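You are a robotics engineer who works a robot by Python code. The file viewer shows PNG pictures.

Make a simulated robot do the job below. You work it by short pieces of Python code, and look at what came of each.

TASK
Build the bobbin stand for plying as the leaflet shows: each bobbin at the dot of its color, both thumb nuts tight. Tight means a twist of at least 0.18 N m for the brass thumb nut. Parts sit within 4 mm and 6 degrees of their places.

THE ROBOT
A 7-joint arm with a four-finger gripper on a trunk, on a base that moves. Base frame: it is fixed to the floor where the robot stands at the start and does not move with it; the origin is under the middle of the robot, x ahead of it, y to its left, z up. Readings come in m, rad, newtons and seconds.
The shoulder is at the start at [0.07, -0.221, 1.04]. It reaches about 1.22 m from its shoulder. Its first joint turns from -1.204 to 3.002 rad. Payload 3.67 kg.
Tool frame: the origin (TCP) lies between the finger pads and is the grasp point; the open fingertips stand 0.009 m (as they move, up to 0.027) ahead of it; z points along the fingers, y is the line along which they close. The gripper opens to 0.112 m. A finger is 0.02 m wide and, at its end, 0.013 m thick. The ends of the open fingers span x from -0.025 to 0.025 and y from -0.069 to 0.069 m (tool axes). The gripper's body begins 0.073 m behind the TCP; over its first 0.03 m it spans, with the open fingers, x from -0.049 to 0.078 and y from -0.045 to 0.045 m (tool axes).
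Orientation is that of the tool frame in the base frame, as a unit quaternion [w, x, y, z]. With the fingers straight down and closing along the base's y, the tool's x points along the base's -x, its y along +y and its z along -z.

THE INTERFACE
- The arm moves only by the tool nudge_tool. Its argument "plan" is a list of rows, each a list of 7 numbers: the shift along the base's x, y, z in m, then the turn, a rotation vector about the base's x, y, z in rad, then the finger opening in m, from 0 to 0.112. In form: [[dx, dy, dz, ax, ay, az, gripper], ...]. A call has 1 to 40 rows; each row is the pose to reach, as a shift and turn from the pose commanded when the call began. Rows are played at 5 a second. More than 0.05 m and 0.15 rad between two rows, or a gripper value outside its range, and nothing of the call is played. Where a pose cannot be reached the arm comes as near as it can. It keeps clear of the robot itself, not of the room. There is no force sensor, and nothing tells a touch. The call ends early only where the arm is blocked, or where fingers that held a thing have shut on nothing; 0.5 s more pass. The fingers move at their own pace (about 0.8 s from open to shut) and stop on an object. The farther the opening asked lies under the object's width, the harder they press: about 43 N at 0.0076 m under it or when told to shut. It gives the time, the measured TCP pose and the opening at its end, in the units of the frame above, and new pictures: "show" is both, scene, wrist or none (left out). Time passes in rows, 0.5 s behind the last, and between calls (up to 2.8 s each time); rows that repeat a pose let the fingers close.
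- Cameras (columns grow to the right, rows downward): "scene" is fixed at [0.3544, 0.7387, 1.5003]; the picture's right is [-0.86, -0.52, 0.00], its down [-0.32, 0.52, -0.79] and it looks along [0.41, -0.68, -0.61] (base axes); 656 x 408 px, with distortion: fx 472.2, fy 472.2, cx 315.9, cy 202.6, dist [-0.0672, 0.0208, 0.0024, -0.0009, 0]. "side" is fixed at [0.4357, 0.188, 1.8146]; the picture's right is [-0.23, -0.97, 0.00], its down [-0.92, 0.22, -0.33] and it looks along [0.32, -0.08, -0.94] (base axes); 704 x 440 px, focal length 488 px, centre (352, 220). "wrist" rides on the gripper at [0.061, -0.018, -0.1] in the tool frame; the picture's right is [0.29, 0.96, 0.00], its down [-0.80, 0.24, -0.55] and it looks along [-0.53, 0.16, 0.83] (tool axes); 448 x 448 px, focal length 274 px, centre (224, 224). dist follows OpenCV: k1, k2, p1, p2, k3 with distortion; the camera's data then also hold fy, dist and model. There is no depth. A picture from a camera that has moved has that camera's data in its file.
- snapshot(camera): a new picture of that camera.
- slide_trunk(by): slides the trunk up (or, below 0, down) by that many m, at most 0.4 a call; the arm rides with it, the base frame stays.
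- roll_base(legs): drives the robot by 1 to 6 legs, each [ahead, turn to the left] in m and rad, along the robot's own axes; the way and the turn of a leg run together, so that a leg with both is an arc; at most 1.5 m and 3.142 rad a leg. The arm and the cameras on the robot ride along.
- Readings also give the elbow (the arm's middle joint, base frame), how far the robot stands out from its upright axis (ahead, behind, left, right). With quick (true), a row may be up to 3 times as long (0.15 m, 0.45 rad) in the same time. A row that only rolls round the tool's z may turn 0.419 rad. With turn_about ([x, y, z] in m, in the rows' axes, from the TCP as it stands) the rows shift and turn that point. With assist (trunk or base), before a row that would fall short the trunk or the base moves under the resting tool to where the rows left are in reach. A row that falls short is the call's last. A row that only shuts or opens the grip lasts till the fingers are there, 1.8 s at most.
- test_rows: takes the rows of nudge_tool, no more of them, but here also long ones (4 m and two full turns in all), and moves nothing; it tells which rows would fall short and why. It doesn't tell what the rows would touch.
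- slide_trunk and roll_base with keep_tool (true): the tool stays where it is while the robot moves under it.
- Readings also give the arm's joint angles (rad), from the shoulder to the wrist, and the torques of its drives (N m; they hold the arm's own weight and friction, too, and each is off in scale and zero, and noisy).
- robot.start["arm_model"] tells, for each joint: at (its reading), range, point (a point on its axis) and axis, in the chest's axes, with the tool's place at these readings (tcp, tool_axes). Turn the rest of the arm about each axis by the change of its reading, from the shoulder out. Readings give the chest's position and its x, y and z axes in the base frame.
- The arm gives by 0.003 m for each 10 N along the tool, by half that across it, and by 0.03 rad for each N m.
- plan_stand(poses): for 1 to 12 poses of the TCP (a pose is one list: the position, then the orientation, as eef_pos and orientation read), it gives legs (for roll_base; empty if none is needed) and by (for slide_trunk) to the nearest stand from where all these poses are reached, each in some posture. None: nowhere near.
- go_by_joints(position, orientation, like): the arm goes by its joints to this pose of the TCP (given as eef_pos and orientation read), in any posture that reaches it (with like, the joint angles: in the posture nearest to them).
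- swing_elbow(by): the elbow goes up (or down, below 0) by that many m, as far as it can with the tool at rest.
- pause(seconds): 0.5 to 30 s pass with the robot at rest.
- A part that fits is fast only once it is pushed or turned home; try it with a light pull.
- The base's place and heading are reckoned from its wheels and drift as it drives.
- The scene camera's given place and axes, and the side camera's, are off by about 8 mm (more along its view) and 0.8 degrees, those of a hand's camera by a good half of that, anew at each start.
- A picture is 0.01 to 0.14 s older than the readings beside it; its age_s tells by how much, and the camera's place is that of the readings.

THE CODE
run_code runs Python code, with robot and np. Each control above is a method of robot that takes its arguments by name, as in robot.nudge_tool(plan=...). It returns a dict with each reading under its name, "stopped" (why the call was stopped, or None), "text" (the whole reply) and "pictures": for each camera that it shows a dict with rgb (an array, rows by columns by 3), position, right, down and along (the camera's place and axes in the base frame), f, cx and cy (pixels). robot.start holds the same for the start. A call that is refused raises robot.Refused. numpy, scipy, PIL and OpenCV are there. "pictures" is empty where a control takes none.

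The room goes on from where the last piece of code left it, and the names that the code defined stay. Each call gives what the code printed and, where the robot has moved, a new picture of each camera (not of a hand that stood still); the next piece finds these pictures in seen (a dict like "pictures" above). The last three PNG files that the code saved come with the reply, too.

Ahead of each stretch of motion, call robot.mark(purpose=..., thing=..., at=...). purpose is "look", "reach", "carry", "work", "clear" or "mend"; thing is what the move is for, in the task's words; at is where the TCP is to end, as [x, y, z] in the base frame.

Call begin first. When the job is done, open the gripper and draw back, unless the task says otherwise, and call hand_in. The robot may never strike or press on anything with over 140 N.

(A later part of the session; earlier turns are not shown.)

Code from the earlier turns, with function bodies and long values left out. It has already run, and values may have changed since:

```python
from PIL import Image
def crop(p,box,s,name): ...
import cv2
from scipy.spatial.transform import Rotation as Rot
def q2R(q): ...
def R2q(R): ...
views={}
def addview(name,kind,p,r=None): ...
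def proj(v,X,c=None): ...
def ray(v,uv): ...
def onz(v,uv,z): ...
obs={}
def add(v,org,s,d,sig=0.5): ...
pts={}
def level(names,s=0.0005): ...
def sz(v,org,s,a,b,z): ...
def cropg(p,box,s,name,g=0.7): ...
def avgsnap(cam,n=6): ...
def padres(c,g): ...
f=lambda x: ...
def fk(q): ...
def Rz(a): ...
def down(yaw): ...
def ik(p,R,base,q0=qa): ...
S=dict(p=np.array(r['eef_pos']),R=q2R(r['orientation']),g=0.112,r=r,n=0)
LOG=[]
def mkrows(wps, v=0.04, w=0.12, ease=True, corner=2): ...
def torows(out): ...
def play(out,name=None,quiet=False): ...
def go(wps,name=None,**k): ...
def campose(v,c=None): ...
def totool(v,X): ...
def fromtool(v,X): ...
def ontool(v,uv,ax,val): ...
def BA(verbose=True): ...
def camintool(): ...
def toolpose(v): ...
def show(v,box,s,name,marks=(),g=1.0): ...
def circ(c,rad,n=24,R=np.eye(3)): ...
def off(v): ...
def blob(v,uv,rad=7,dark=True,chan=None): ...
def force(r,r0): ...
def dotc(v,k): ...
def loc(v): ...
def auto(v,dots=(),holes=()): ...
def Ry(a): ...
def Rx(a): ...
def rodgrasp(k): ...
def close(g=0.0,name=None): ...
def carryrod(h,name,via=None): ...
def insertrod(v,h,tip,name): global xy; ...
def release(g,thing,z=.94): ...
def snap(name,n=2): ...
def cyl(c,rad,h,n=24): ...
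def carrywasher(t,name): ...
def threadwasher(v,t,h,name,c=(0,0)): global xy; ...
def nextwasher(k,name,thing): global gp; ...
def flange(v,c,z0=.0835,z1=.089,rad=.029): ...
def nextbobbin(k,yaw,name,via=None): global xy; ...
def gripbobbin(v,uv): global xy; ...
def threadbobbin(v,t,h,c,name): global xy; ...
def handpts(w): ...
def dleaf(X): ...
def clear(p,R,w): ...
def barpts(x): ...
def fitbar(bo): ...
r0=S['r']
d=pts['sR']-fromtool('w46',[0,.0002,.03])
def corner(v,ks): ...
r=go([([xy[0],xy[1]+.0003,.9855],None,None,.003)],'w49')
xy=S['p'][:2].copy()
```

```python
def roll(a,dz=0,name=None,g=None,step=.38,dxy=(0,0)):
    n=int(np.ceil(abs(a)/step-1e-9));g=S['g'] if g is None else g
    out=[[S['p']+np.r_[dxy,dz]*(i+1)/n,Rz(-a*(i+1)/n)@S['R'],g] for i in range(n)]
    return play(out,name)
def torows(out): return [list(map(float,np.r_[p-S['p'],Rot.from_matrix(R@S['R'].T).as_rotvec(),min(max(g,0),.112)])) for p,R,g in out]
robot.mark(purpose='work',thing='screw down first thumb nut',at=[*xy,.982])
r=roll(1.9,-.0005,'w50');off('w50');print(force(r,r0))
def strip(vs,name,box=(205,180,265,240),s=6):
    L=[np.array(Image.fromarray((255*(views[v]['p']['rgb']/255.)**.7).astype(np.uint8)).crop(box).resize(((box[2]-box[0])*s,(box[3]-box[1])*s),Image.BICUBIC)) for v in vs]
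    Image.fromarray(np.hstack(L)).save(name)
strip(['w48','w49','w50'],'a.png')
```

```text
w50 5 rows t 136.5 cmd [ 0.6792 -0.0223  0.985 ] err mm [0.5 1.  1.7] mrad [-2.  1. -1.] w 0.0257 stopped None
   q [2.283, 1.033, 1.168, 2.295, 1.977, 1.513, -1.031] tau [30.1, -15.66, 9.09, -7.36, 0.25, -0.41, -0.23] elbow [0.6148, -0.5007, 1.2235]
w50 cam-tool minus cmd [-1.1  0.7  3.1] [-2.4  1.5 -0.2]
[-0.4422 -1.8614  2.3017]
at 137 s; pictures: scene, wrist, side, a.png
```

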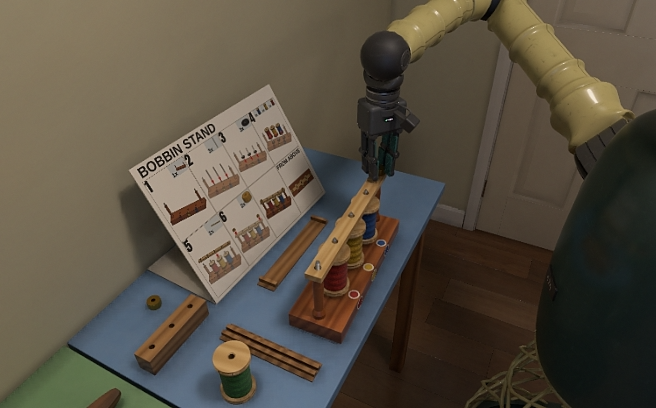

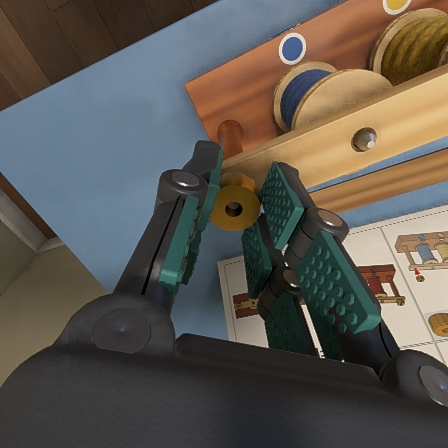

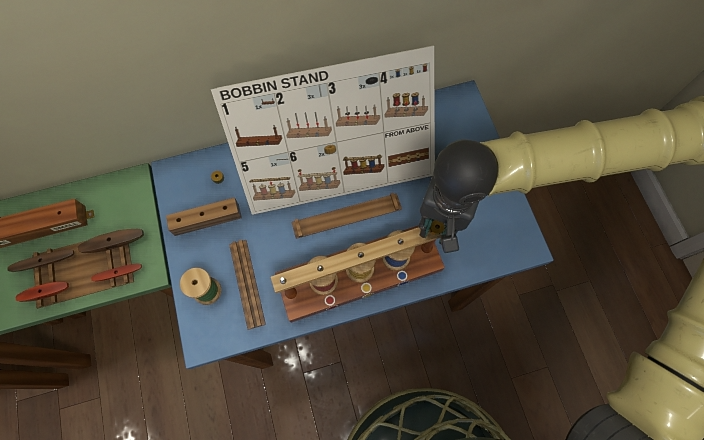

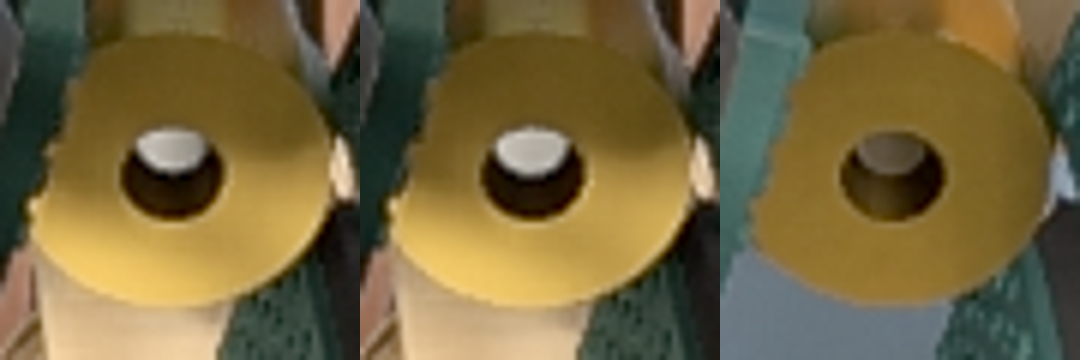

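```python
def studedge(v):
    a=views[v]['p']['rgb'].astype(float)[198:222,232:236].mean(1);b=a[:,2];g=a[:,0]
    db=-np.diff(b);i=6+np.argmax(db[6:19]);w=np.clip(db[i-1:i+2],0,None);e1=(w*np.arange(i-1,i+2)).sum()/w.sum()+199
    dg=np.diff(g-b);i=15+np.argmax(dg[15:22]);w=np.clip(dg[i-1:i+2],0,None);e2=(w*np.arange(i-1,i+2)).sum()/w.sum()+199
    return round(e1,2),round(e2,2)
r=roll(1.9,-.0005,'w51');off('w51');print(force(r,r0))
if r['joint torques'][6]<.25:
    r=roll(1.85,-.0005,'w52');off('w52');print(force(r,r0))
vs=[v for v in ['w48','w49','w50','w51','w52'] if v in views]
print([studedge(v) for v in vs]);strip(vs[1:],'a.png')
```

```text
w51 5 rows t 138.1 cmd [ 0.6792 -0.0223  0.9845] err mm [-1.   0.1  1.9] mrad [ 0.  0. -5.] w 0.0257 stopped None
   q [2.45, 0.986, 0.972, 2.297, 2.023, 1.415, 0.826] tau [29.09, -16.89, 10.66, -6.31, 0.33, -0.19, -0.17] elbow [0.5955, -0.4919, 1.2669]
w51 cam-tool minus cmd [-1.7  2.3  3.7] [ 3.9  1.4 -0.5]
[ 1.6327 -1.3322  0.125 ]
w52 5 rows t 139.5 cmd [ 0.6792 -0.0223  0.984 ] err mm [-1.   0.4  2. ] mrad [ 3.  1. -4.] w 0.0257 stopped None
   q [2.651, 0.88, 0.721, 2.299, 2.101, 1.262, 2.594] tau [28.07, -19.12, 7.83, -8.51, 0.14, -0.04, -0.11] elbow [0.5602, -0.4705, 1.3346]
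w52 cam-tool minus cmd [-0.7  2.7  2.4] [ 3.7 -5.8 -1.5]
[-2.6365  0.0667  2.5848]
[(np.float64(208.35), np.float64(216.45)), (np.float64(208.98), np.float64(216.44)), (np.float64(209.06), np.float64(216.94)), (np.float64(209.02), np.float64(216.99)), (np.float64(210.26), np.float64(216.41))]
at 140 s; pictures: scene, wrist, side, a.png
```

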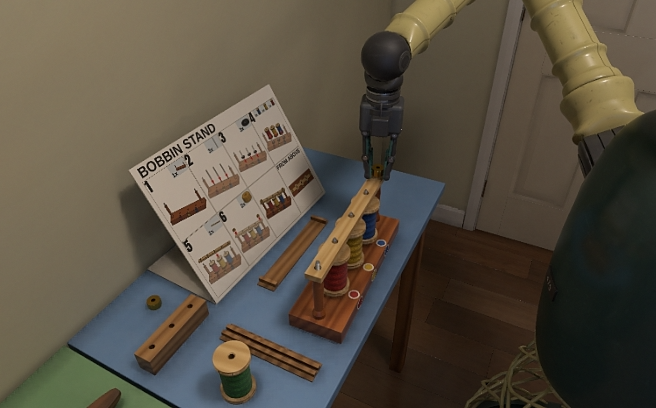

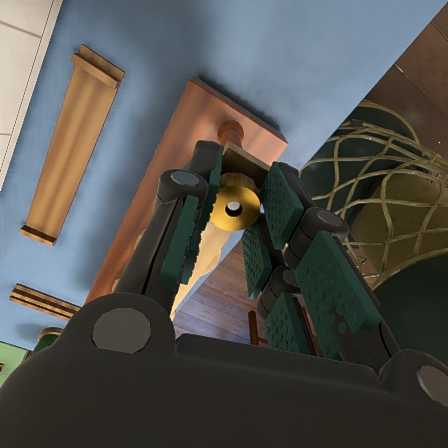

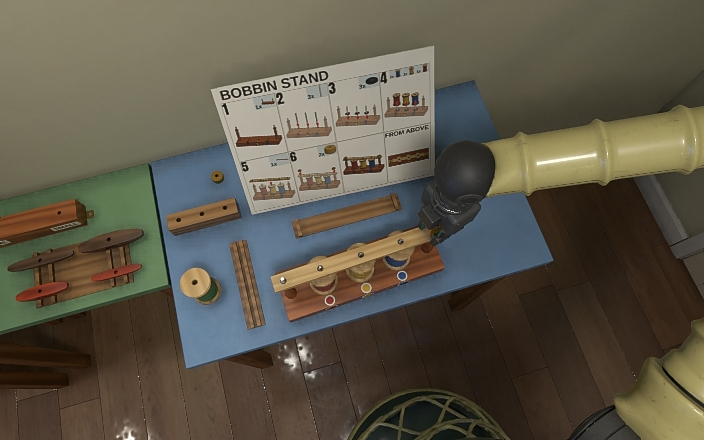

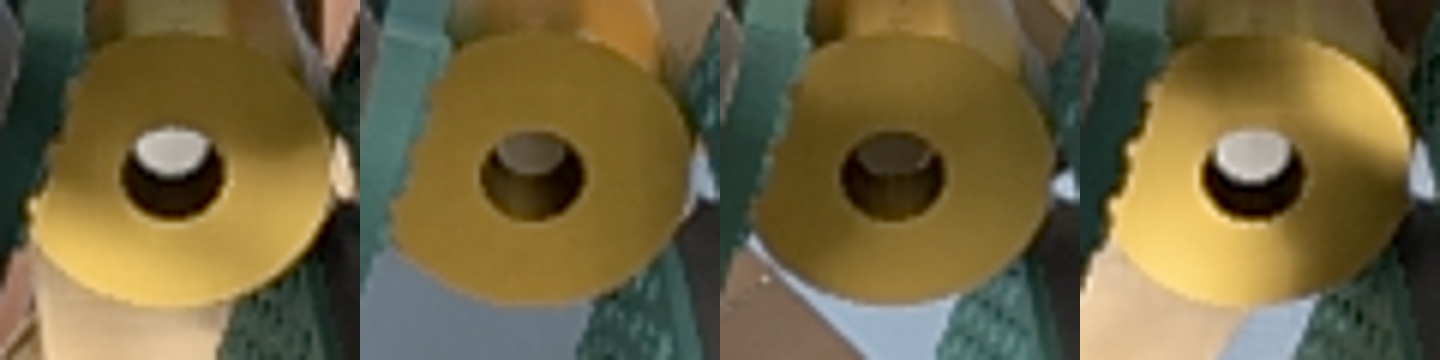

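```python
def rewind(dz=0,g=.021,a=None):
    a=a or S['r']['joint angles'][6]+2.8;n=int(np.ceil(a/.41));p=S['p']+[0,0,dz];R=Rz(a)@S['R']
    h=n//2
    play([[S['p'],S['R'],.037]]+[[S['p']+[0,0,dz*(i+1)/n],Rz(a*(i+1)/n)@S['R'],.037] for i in range(n)]+[[p,R,g]])
def torows(out):
    rows=[];prev=np.zeros(3)
    for p,R,g in out:
        rv=Rot.from_matrix(R@S['R'].T).as_rotvec();a=np.linalg.norm(rv)
        if a>1e-6:
            alt=rv*(a-2*np.pi)/a
            if np.linalg.norm(alt-prev)<np.linalg.norm(rv-prev): rv=alt
        prev=rv;rows.append(list(map(float,np.r_[p-S['p'],rv,min(max(g,0),.112)])))
    return rows
rewind(.002)
r=roll(5.6,-.0011,'w53',step=.41);off('w53');print(force(r,r0),studedge('w53'))
strip(['w49','w52','w53'],'a.png',(195,160,275,240),5)
addview('s53','scene',avgsnap('scene',4)[0]);show('s53',(355,145,405,200),16,'b.png',[pts['sR']],.6)
```

```text
16 rows t 143.9 cmd [ 0.6792 -0.0223  0.986 ] err mm [-1.1  0.4  0.3] mrad [-1.  2. -1.] w 0.0259 stopped None
   q [2.143, 1.058, 1.33, 2.299, 1.948, 1.587, -2.642] tau [35.08, -12.93, 11.06, -7.16, 0.14, 0.25, 0.07] elbow [0.6298, -0.5004, 1.1878]
w53 14 rows t 147.2 cmd [ 0.6792 -0.0223  0.9849] err mm [-0.5  1.1  0.1] mrad [ 0.  0. -8.] w 0.0259 stopped None
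   q [2.672, 0.86, 0.693, 2.297, 2.115, 1.241, 2.791] tau [29.39, -17.49, 10.68, -11.99, -0.52, -0.42, -0.03] elbow [0.5536, -0.4641, 1.3437]
w53 cam-tool minus cmd [-0.3  1.5  2.1] [ 3.2 -1.6 -4.6]
[-5.9595 -0.9963 -4.7835] (np.float64(210.53), np.float64(216.35))
at 147 s; pictures: scene, wrist, side, a.png, b.png
```

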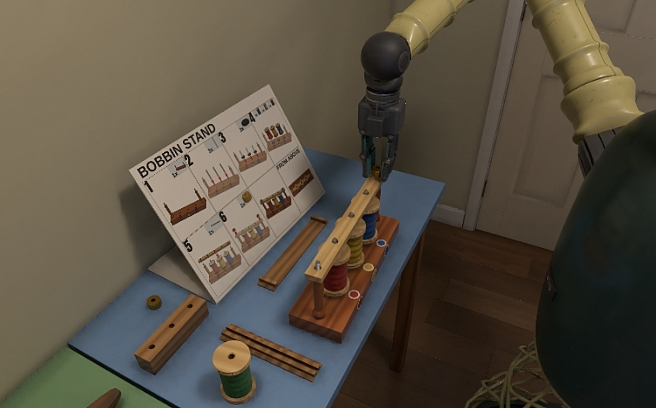

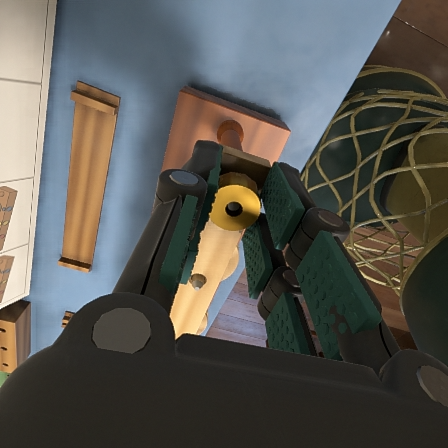

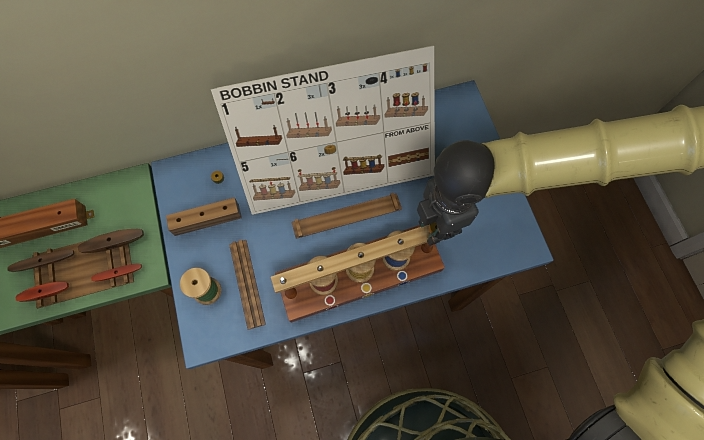

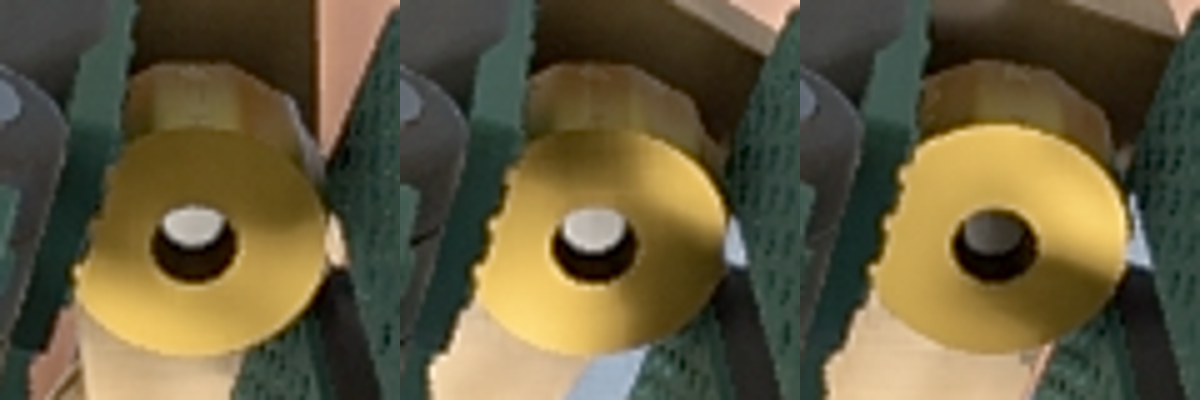

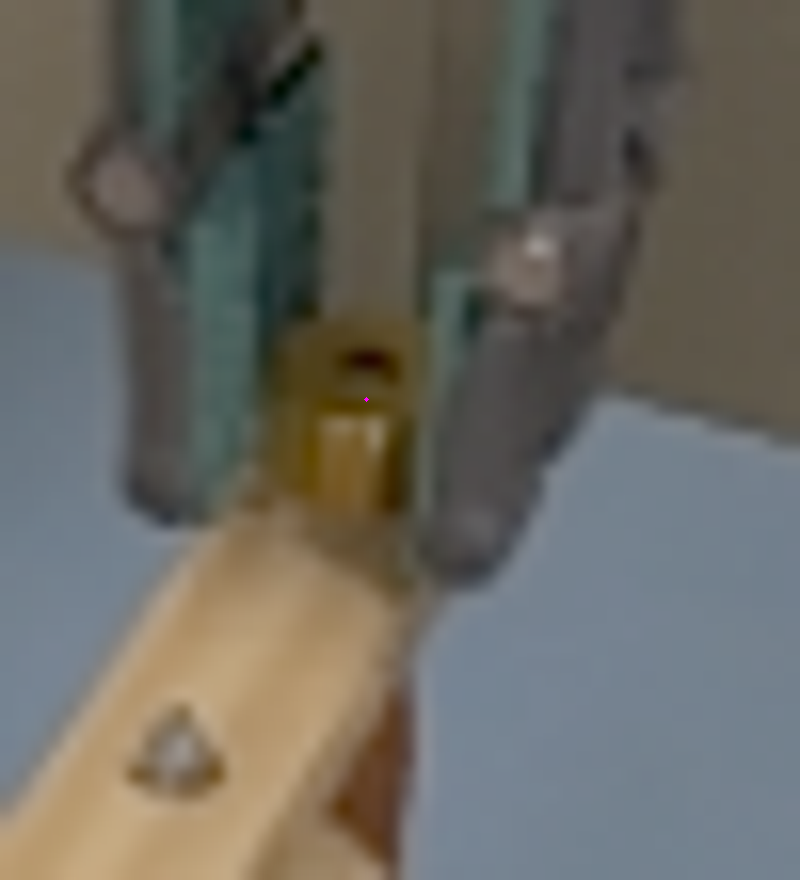

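```python
N=[53]
def nv(): N[0]+=1;return 'w%d'%N[0]
def yawerr(v): return Rot.from_matrix(toolpose(v)[1]@views[v]['cmd'][1].T).as_rotvec()[2]
def stroke(parts,thr=.17):
    vs=[]
    for a in parts:
        v=nv();r=roll(a,-a*.0002,v,step=.41);off(v);print('   tau7',r['joint torques'][6],studedge(v));vs.append(v)
        if r['joint torques'][6]>thr or yawerr(v)>.007: print('resists');break
    return vs
rewind(-.0004,a=5.72)
vs=stroke([2.86,2.86]);strip(['w53']+vs,'a.png',(195,160,275,240),5)
```

```text
16 rows t 151.6 cmd [ 0.6792 -0.0223  0.9845] err mm [-0.3  1.1  0.1] mrad [ 2.  1. -2.] w 0.0255 stopped None
   q [2.129, 1.059, 1.34, 2.299, 1.944, 1.588, -2.763] tau [32.35, -13.45, 8.44, -5.95, 0.36, -0.18, -0.05] elbow [0.6296, -0.5031, 1.1816]
w54 7 rows t 153.6 cmd [ 0.6792 -0.0223  0.9839] err mm [0.6 0.2 0.1] mrad [-2. -1. -4.] w 0.0255 stopped None
   q [2.361, 1.012, 1.072, 2.299, 1.993, 1.468, 0.049] tau [32.89, -16.41, 11.49, -8.41, 0.26, -0.37, 0.17] elbow [0.6062, -0.4927, 1.2409]
w54 cam-tool minus cmd [-2.3  0.4  0.8] [-1.4  1.7  0.3]
   tau7 0.17 (np.float64(211.49), np.float64(217.04))
w55 7 rows t 155.4 cmd [ 0.6792 -0.0223  0.9834] err mm [0.6 0.6 0.4] mrad [ 3.  0. -3.] w 0.0255 stopped None
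   q [2.658, 0.873, 0.707, 2.299, 2.105, 1.248, 2.796] tau [29.69, -18.47, 8.52, -9.37, 0.02, -0.38, -0.25] elbow [0.5588, -0.4708, 1.3374]
w55 cam-tool minus cmd [0.8 2.5 2. ] [ 3.1 -2.3 -1.2]
   tau7 -0.25 (np.float64(212.11), np.float64(217.07))
at 155 s; pictures: scene, wrist, side, a.png
```

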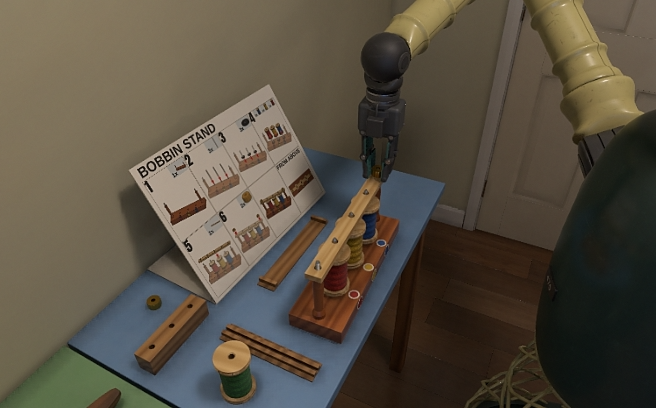

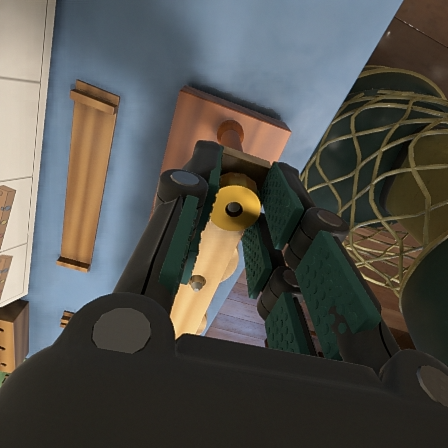

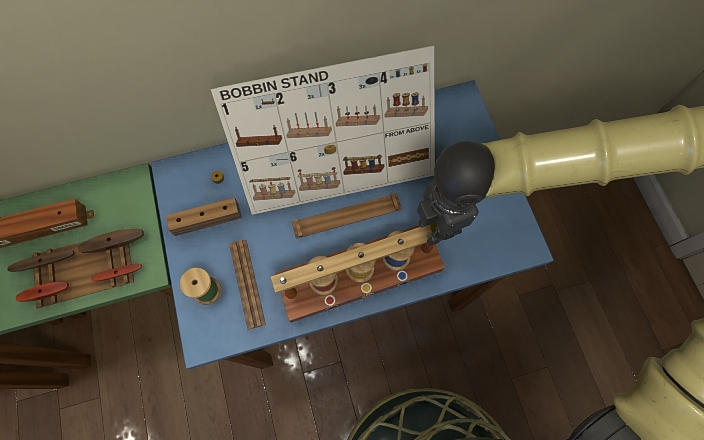

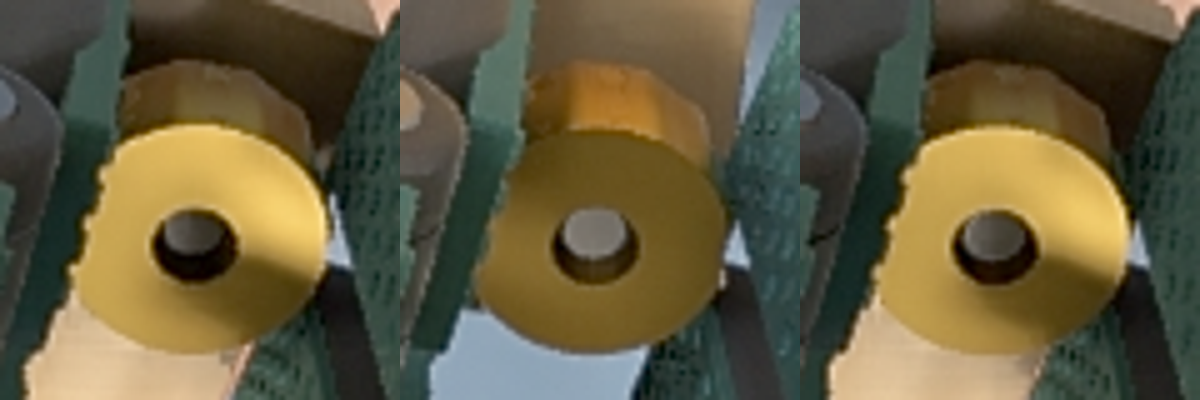

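```python
rewind(-.0002,a=5.76)
vs=stroke([2.04,2.04,1.63],.22);strip(['w55']+vs,'a.png',(195,160,275,240),4)
```

```text
17 rows t 160.1 cmd [ 0.6792 -0.0223  0.9832] err mm [0.8 0.7 1. ] mrad [ 3.  2. -0.] w 0.0261 stopped None
   q [2.126, 1.059, 1.344, 2.297, 1.946, 1.59, -2.805] tau [32.44, -11.93, 11.22, -5.81, 0.21, -0.34, 0.0] elbow [0.6313, -0.5021, 1.182]
w56 5 rows t 161.5 cmd [ 0.6792 -0.0223  0.9827] err mm [0.8 0.1 1.1] mrad [ 1. -3.  2.] w 0.0261 stopped None
   q [2.286, 1.035, 1.159, 2.302, 1.97, 1.506, -0.796] tau [31.3, -14.76, 11.03, -5.47, 0.36, -0.25, 0.0] elbow [0.6144, -0.4989, 1.2197]
w56 cam-tool minus cmd [-0.2 -0.7  2.7] [-0.4 -1.4  4.2]
   tau7 0.0 (np.float64(212.16), np.float64(216.18))
w57 5 rows t 162.9 cmd [ 0.6792 -0.0223  0.9823] err mm [0.3 0.3 1. ] mrad [-2. -0. -1.] w 0.0256 stopped None
   q [2.466, 0.977, 0.944, 2.3, 2.023, 1.398, 1.196] tau [31.42, -16.74, 9.89, -7.93, 0.23, -0.15, 0.03] elbow [0.5941, -0.4892, 1.2701]
w57 cam-tool minus cmd [-1.9  2.1  0.9] [1.1 1.4 2.9]
   tau7 0.03 (np.float64(212.74), np.float64(216.04))
w58 4 rows t 164.2 cmd [ 0.6792 -0.0223  0.982 ] err mm [-1.   0.1  0.9] mrad [ 3.  3. -1.] w 0.0256 stopped None
   q [2.644, 0.88, 0.721, 2.299, 2.098, 1.258, 2.749] tau [29.77, -17.37, 9.57, -9.03, -0.44, -1.02, 0.09] elbow [0.5623, -0.4716, 1.333]
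w58 cam-tool minus cmd [0.5 3.  2.8] [3.1 0.1 1.4]
   tau7 0.09 (np.float64(213.14), np.float64(216.18))
at 164 s; pictures: scene, wrist, side, a.png
```

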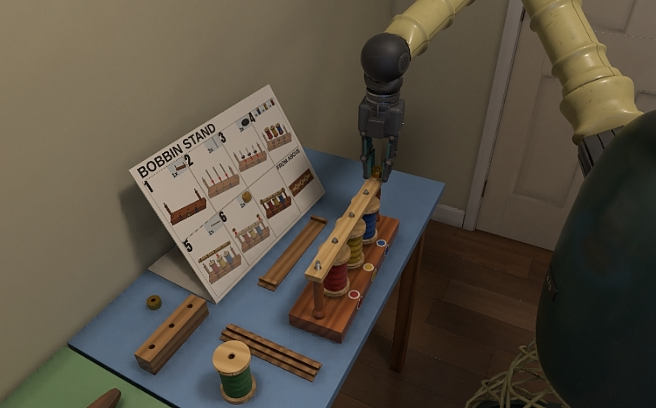

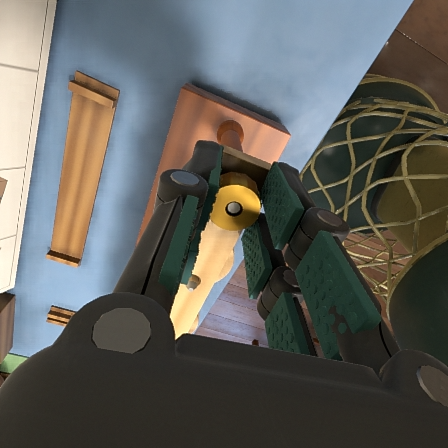

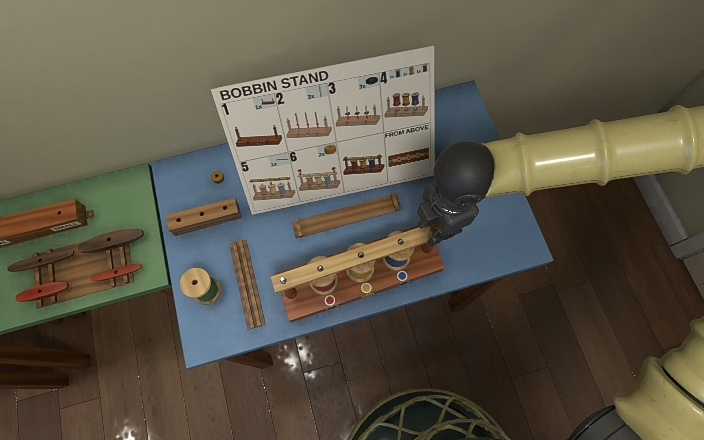

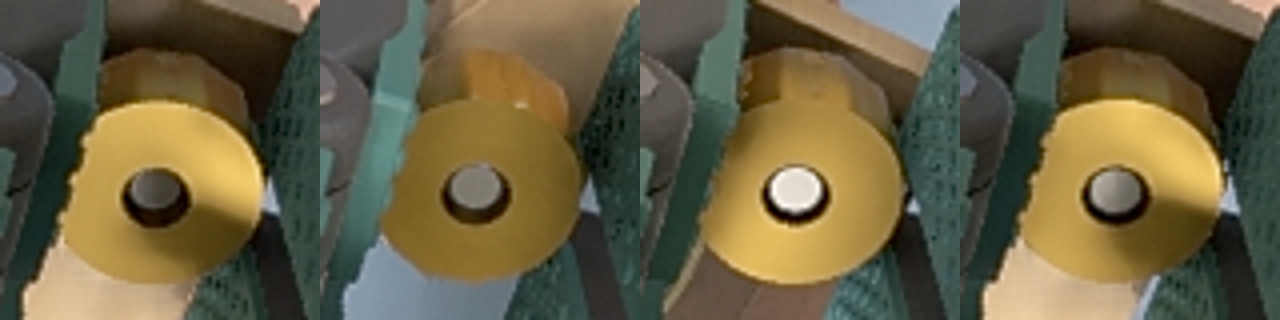

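```python
rewind(-.0003,a=5.72)
vs=stroke([1.2,1.2,1.2,1.2,.9],.2);strip(['w58']+vs,'a.png',(195,160,275,240),3)
```

```text
16 rows t 168.7 cmd [ 0.6792 -0.0223  0.9817] err mm [0.5 1.  0.1] mrad [-1.  4. -0.] w 0.0261 stopped None
   q [2.126, 1.058, 1.339, 2.297, 1.943, 1.59, -2.813] tau [33.05, -11.75, 11.55, -6.49, 0.14, -0.53, -0.19] elbow [0.6321, -0.5031, 1.1834]
w59 3 rows t 169.7 cmd [ 0.6792 -0.0223  0.9815] err mm [0.4 0.7 0.1] mrad [-2. -4. -4.] w 0.0261 stopped None
   q [2.217, 1.047, 1.236, 2.3, 1.955, 1.543, -1.627] tau [31.55, -13.16, 10.52, -6.7, 0.65, -0.25, -0.13] elbow [0.6213, -0.498, 1.2037]
w59 cam-tool minus cmd [0.2 0.7 2.5] [-2.6 -3.7 -0.6]
   tau7 -0.13 (np.float64(213.22), np.float64(216.12))
w60 3 rows t 170.7 cmd [ 0.6792 -0.0223  0.9812] err mm [0.2 0.7 0.2] mrad [-4. -2.  2.] w 0.0261 stopped None
   q [2.307, 1.026, 1.131, 2.3, 1.976, 1.496, -0.45] tau [31.81, -15.47, 10.67, -6.82, 0.18, -0.36, 0.2] elbow [0.6125, -0.4923, 1.2273]
w60 cam-tool minus cmd [-1.5  1.   2.3] [-3.9  0.9  3.9]
   tau7 0.2 (np.float64(213.7), np.float64(216.77))
w61 3 rows t 172.0 cmd [ 0.6792 -0.0223  0.981 ] err mm [-0.3  0.7 -0.1] mrad [ 3. -1. -0.] w 0.0259 stopped None
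   q [2.416, 0.997, 1.002, 2.3, 2.005, 1.426, 0.721] tau [34.2, -14.92, 11.57, -9.49, 0.36, -0.72, 0.24] elbow [0.5968, -0.496, 1.2551]
w61 cam-tool minus cmd [-0.8  1.8  2.3] [4.  2.1 0.9]
   tau7 0.24 (np.float64(214.71), np.float64(217.86))
resists
at 172 s; pictures: scene, wrist, side, a.png
```

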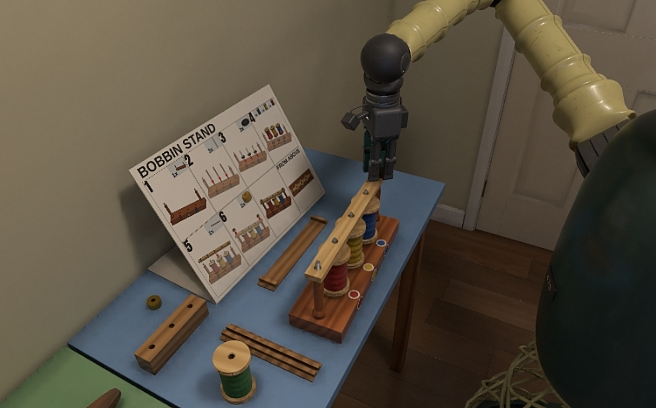

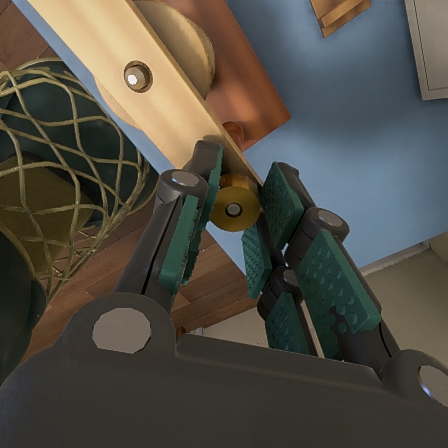

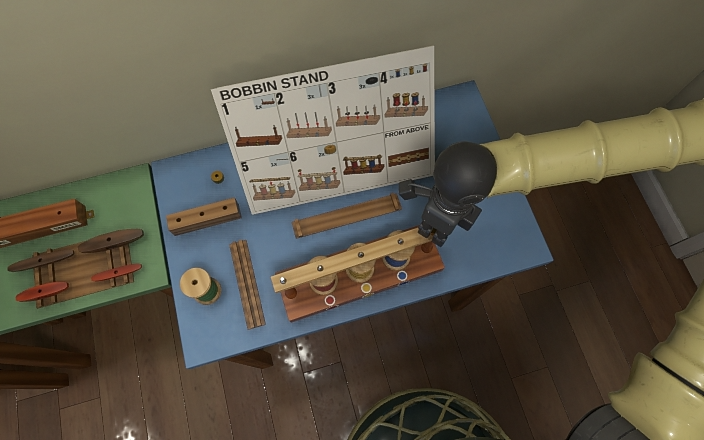

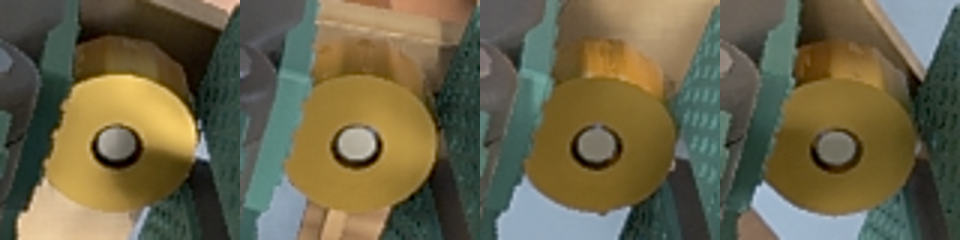

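```python
t7=np.array([l[2]['joint torques'][6] for l in LOG]);print(len(t7),t7[:-18].mean(),t7[:-18].std(),t7[-18:])
rr=robot.test_rows(plan=[[0,0,0,0,0,-.4,.021]]);print(rr.keys())
strip(['w59','w60','w61'],'a.png',(205,165,265,240),8)
```

```text
89 -0.06732394366197182 0.1150132600619656 [ 0.01  0.09 -0.23 -0.17 -0.11  0.07 -0.03 -0.05  0.17 -0.25  0.    0.    0.03  0.09 -0.19 -0.13  0.2   0.24]
dict_keys(['stopped', 'text', 'every row is in reach', 'pictures'])
at 172 s; pictures: scene, wrist, side, a.png
```

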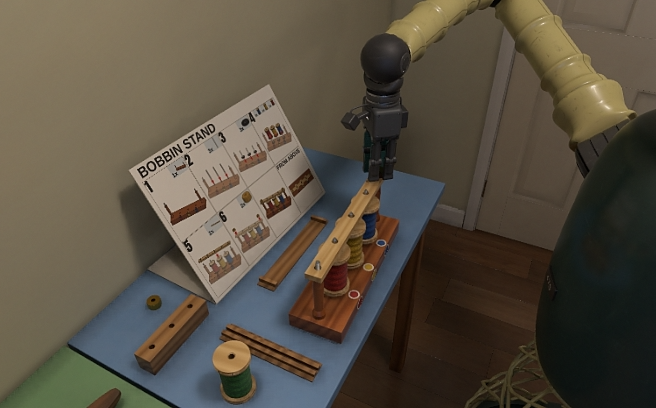

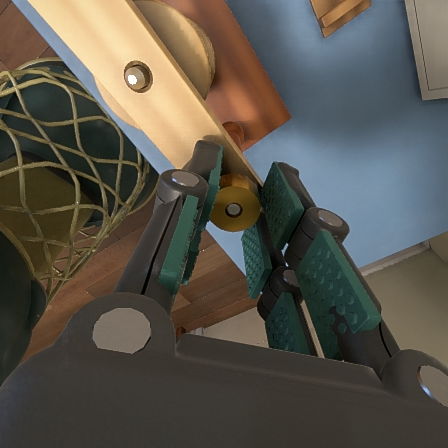

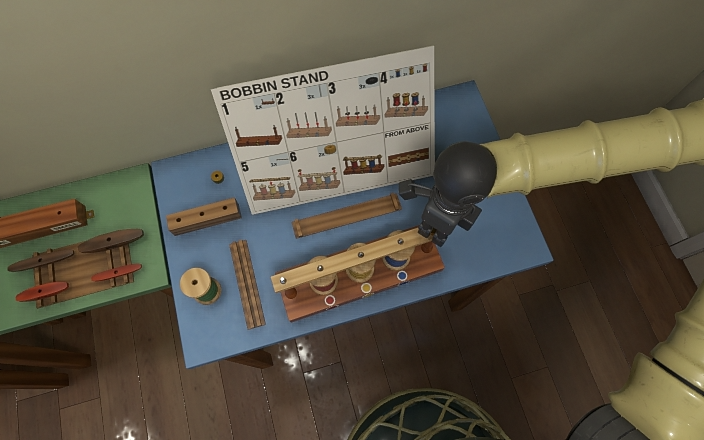

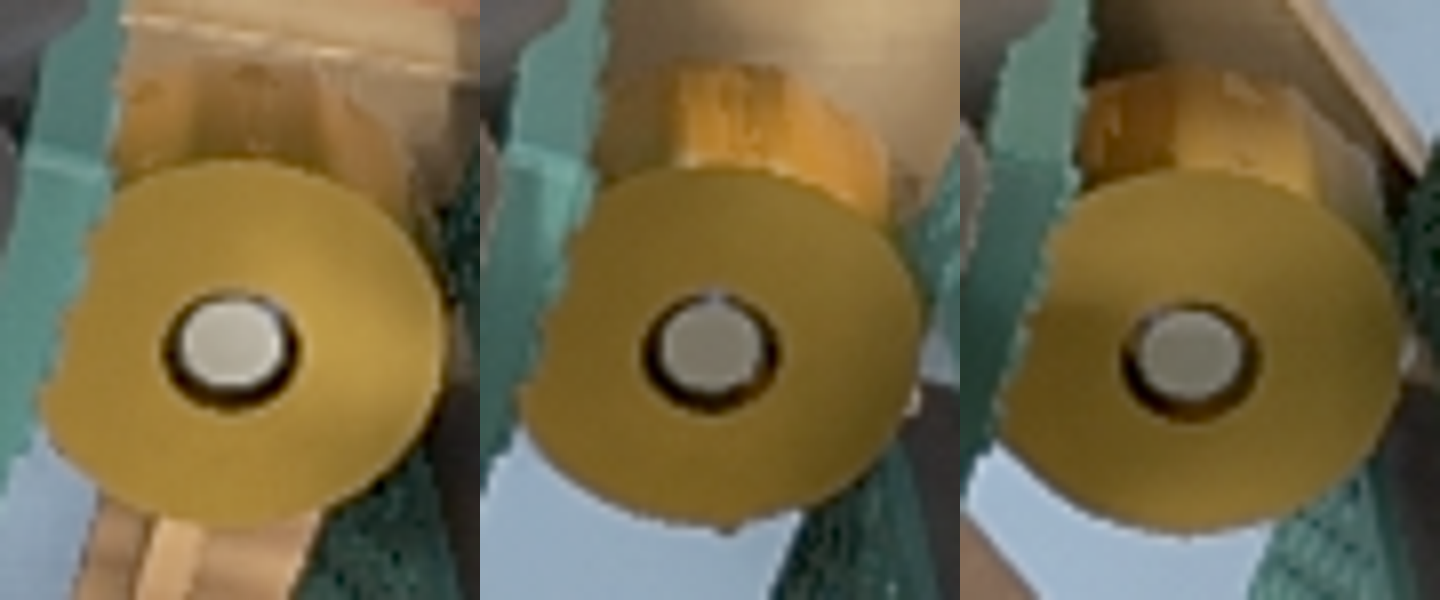

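```python
robot.mark(purpose='work',thing='tighten first thumb nut',at=list(S['p']))
close(.017)
vs=[];tt=[]
for i in range(4):
    v=nv();r=roll(.11,0,v);vs.append(v);tt.append(r['joint torques'][6]);print('  yawerr',yawerr(v))
    if tt[-1]>.65: break
print(tt,np.mean(tt)+.067)
strip(vs,'a.png',(205,165,265,240),6)
```

```text
1 rows t 172.5 cmd [ 0.6792 -0.0223  0.981 ] err mm [-0.2  0.7 -0.1] mrad [ 1. -2. -2.] w 0.0259 stopped None
w62 1 rows t 173.1 cmd [ 0.6792 -0.0223  0.981 ] err mm [-0.3  0.7 -0.1] mrad [-2. -1. 16.] w 0.0259 stopped None
   q [2.426, 0.993, 0.99, 2.3, 2.009, 1.421, 0.81] tau [32.85, -16.79, 11.07, -9.16, -0.05, -0.46, 0.32] elbow [0.5979, -0.4913, 1.2571]
  yawerr 0.019784462864367917
w63 1 rows t 173.6 cmd [ 0.6792 -0.0223  0.981 ] err mm [-0.3  0.7 -0.1] mrad [-1. -2. 16.] w 0.0259 stopped None
   q [2.436, 0.988, 0.974, 2.3, 2.012, 1.414, 0.916] tau [30.45, -17.45, 9.93, -8.74, 0.61, -0.78, 0.49] elbow [0.5993, -0.4907, 1.2632]
  yawerr 0.019015815983294777
w64 1 rows t 174.1 cmd [ 0.6792 -0.0223  0.981 ] err mm [-0.2  0.8 -0.1] mrad [-2. -2. 16.] w 0.0258 stopped None
   q [2.45, 0.983, 0.96, 2.3, 2.016, 1.405, 1.023] tau [30.91, -17.53, 10.39, -8.84, 0.31, -0.45, 0.32] elbow [0.5962, -0.4891, 1.2682]
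  yawerr 0.019318706804019047
w65 1 rows t 174.5 cmd [ 0.6792 -0.0223  0.981 ] err mm [-0.3  0.7 -0.2] mrad [-2.  2. 10.] w 0.0256 stopped None
   q [2.452, 0.981, 0.958, 2.3, 2.018, 1.405, 1.14] tau [32.33, -17.14, 11.44, -9.29, -0.11, -0.36, 0.18] elbow [0.5962, -0.4891, 1.2682]
  yawerr 0.013108219379613623
[0.32, 0.49, 0.32, 0.18] 0.3945
at 175 s; pictures: scene, wrist, side, a.png
```

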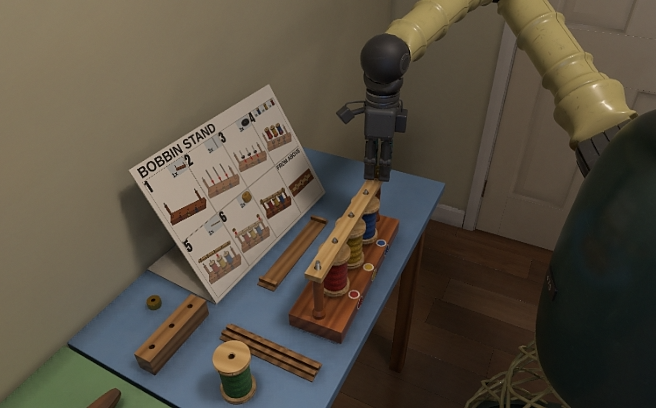

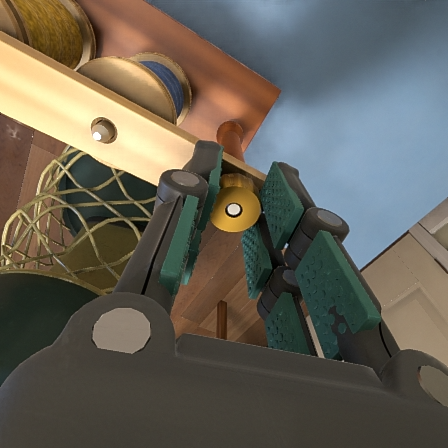

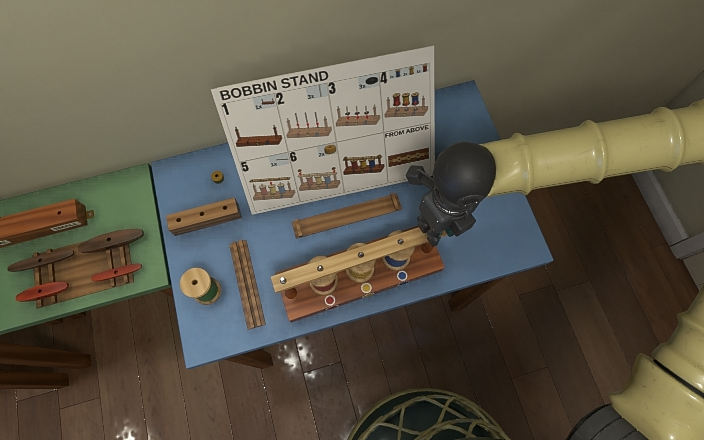

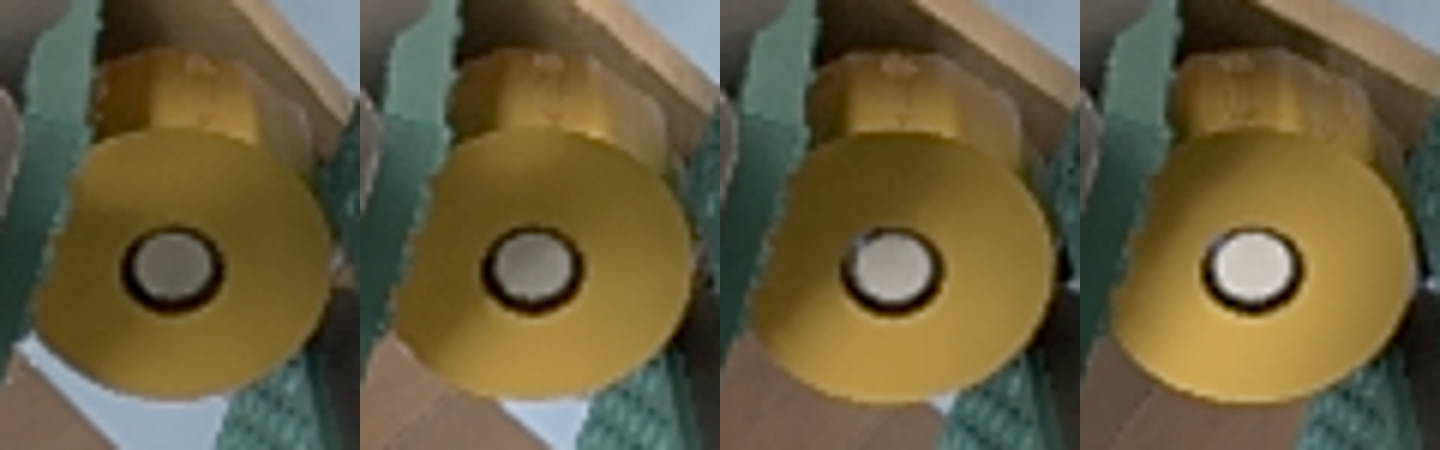

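```python
y0=np.arctan2(-S['R'][1,0],-S['R'][0,0]);print(y0)
gp=np.r_[pts['nutA'][:2],.8282]+[.0006,-.0005,0]
xy=S['p'][:2].copy()
wp=[([*xy,1.012],down(y0+.2),None,.02),([xy[0]+.015,xy[1]+.02,1.03],down(y0+.45),None),([.82,.37,1.0],down(-.45),None),([.89,.405,.955],down(0),None),([.942,.402,.895],None,None,.03),([gp[0],gp[1]+.003,.858],None,None,.02)]
S_g=S['g'];S['g']=.04;out=mkrows(wp+[(gp,None,None)],w=.142);S['g']=S_g
print(robot.test_rows(plan=torows(out))['text'])
def handpts(w):
    L=[]
    for sx in(-1,0,1):
        for sy in(-1,1):
            L+=[[.025*sx,sy*(w/2+.013),.024,0],[.025*sx,sy*(w/2+.018),0,0],[.026*sx,sy*(w/2+.024),-.03,0],[.026*sx,sy*(w/2+.02),-.05,0]]
            L+=[[[-.049,0,.032][sx+1],sy*.045,z,0] for z in np.arange(-.073,-.155,-.01)]
    return np.array(L+[[.072,-.024,-.115,.027],[0,0,-.222,.047],[0,0,-.17,.042]])
base=(.118,.0195,.331,1.04)
for p,R,g in out[10:]:
    q,e,el=ik(p,R,base,np.array([1.8,.2,1.33,1.2,1.87,1.45,-1.5]));wr=p+R@[0,0,-.222]
    fa=wr+np.linspace(0,1,50)[:,None]*(el-wr)
    print(p,clear(p,R,g),round(dleaf(fa).min()-.04,3),el.round(2))
print(pts['lBL'],pts['lTL'])
```

```text
-2.826
every row is in reach
[0.7585 0.1882 1.0147] (np.float64(0.137), array([-0.025,  0.033,  0.024])) 0.253 [ 0.73 -0.29  1.23]
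[0.7676 0.215  1.0125] (np.float64(0.125), array([-0.025,  0.033,  0.024])) 0.245 [ 0.73 -0.27  1.23]
[0.7767 0.2418 1.0103] (np.float64(0.115), array([-0.025,  0.033,  0.024])) 0.236 [ 0.74 -0.24  1.23]
[0.7857 0.2686 1.0082] (np.float64(0.105), array([-0.025,  0.033,  0.024])) 0.227 [ 0.74 -0.21  1.23]
[0.7948 0.2954 1.006 ] (np.float64(0.096), array([-0.025,  0.033,  0.024])) 0.219 [ 0.74 -0.18  1.23]
[0.8038 0.3222 1.0039] (np.float64(0.088), array([-0.025,  0.033,  0.024])) 0.21 [ 0.74 -0.16  1.22]
[0.8129 0.349  1.0017] (np.float64(0.088), array([-0.025,  0.033,  0.024])) 0.203 [ 0.74 -0.13  1.22]
[0.8246 0.3723 0.997 ] (np.float64(0.093), array([-0.025, -0.033,  0.024])) 0.194 [ 0.74 -0.1   1.22]
[0.8462 0.3831 0.9832] (np.float64(0.065), array([-0.025, -0.033,  0.024])) 0.171 [ 0.74 -0.09  1.21]
[0.8678 0.3939 0.9693] (np.float64(0.044), array([-0.025, -0.033,  0.024])) 0.149 [ 0.74 -0.07  1.2 ]
[0.8893 0.4047 0.9554] (np.float64(0.04), array([-0.025, -0.038,  0.   ])) 0.128 [ 0.74 -0.05  1.19]
[0.9086 0.4039 0.9336] (np.float64(0.03), array([-0.049, -0.045, -0.073])) 0.101 [ 0.75 -0.05  1.17]
[0.9277 0.4028 0.9114] (np.float64(0.028), array([-0.049, -0.045, -0.123])) 0.074 [ 0.75 -0.04  1.16]
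[0.943  0.4009 0.8902] (np.float64(0.027), array([ 0.   , -0.045, -0.083])) 0.052 [ 0.75 -0.04  1.14]
[0.9469 0.3964 0.8716] (np.float64(0.022), array([ 0.   , -0.045, -0.113])) 0.038 [ 0.75 -0.04  1.14]
[0.9498 0.392  0.8476] (np.float64(0.018), array([ 0.   , -0.045, -0.143])) 0.023 [ 0.76 -0.05  1.12]
[0.9498 0.3901 0.8282] (np.float64(0.016), array([ 0.032, -0.045, -0.103])) 0.014 [ 0.76 -0.05  1.11]
[0.844  0.3286 0.8042] [0.9952 0.3293 1.064 ]
at 175 s; pictures: scene, wrist, side
```

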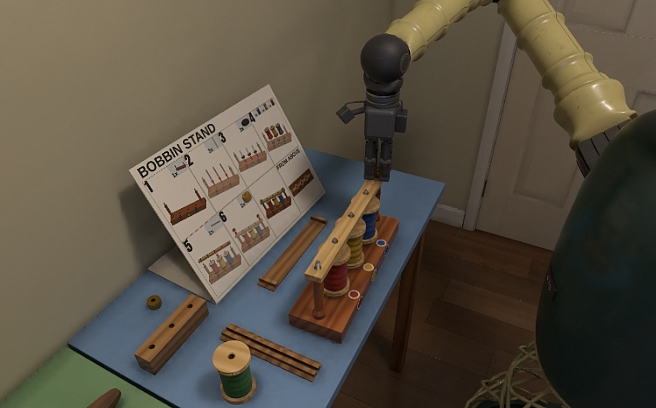

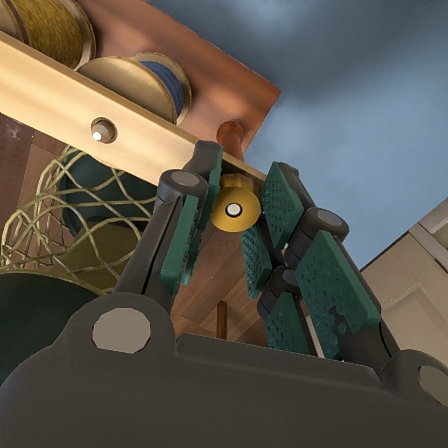

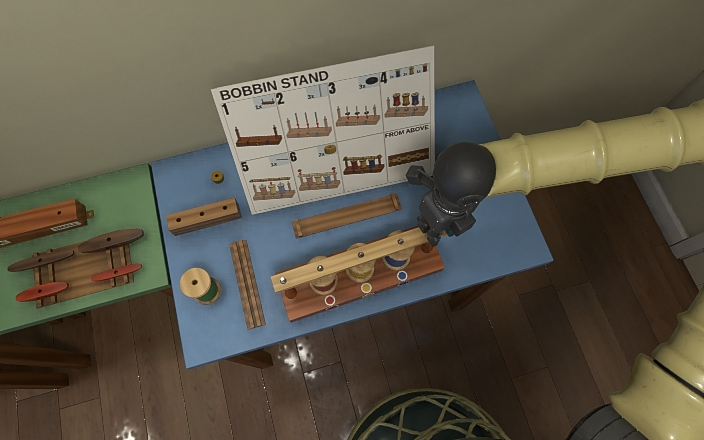

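```python
robot.mark(purpose='clear',thing='first thumb nut',at=[*xy,1.015]);close(.04)
robot.mark(purpose='reach',thing='second brass thumb nut',at=list(gp))
wp[-1]=([gp[0]-.001,gp[1]+.004,.868],None,None,.02)
r=go(wp,'w70',w=.142);off('w70');print(totool('w70',pts['nutA']))
show('w70',(60,0,400,330),3,'a.png',[cyl(pts['nutA'],.013,.0155),pts['nutA'],pts['r3b'],pts['r2b']],.7)
addview('s70','scene',avgsnap('scene',3)[0]);addview('d70','side',avgsnap('side',2)[0])
wr=fromtool('w70',[0,0,-.222])
def ball(v,c,rad):
    d=c-campose(v)[0];d/=np.linalg.norm(d);a=np.cross(d,[1,0,0]);a/=np.linalg.norm(a);return circ(c,rad,36,np.c_[a,np.cross(d,a),d])
show('s70',(50,70,290,340),4,'b.png',[ball('s70',wr,.047),pts['lTL']],.7)
show('d70',(110,40,330,230),5,'c.png',[ball('d70',wr,.047),pts['lTL']],.7)
```

```text
1 rows t 175.2 cmd [ 0.6792 -0.0223  0.981 ] err mm [-0.1  0.8  0.3] mrad [-2.  2. -0.] w 0.0393 stopped None
w70 26 rows t 180.8 cmd [0.9488 0.3941 0.868 ] err mm [0.9 1.2 2.8] mrad [-2.  2.  2.] w 0.0393 stopped None
   q [1.765, 0.154, 1.319, 1.087, 1.845, 1.468, -1.916] tau [65.69, 2.1, 10.72, -3.91, -0.14, 0.06, 0.09] elbow [0.753, -0.0434, 1.1278]
w70 cam-tool minus cmd [0.7 1.  2.9] [-2.1 -0.5  4.8]
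[ 0.0004 -0.0044  0.0562]
at 181 s; pictures: scene, wrist, side, a.png, b.png, c.png
```

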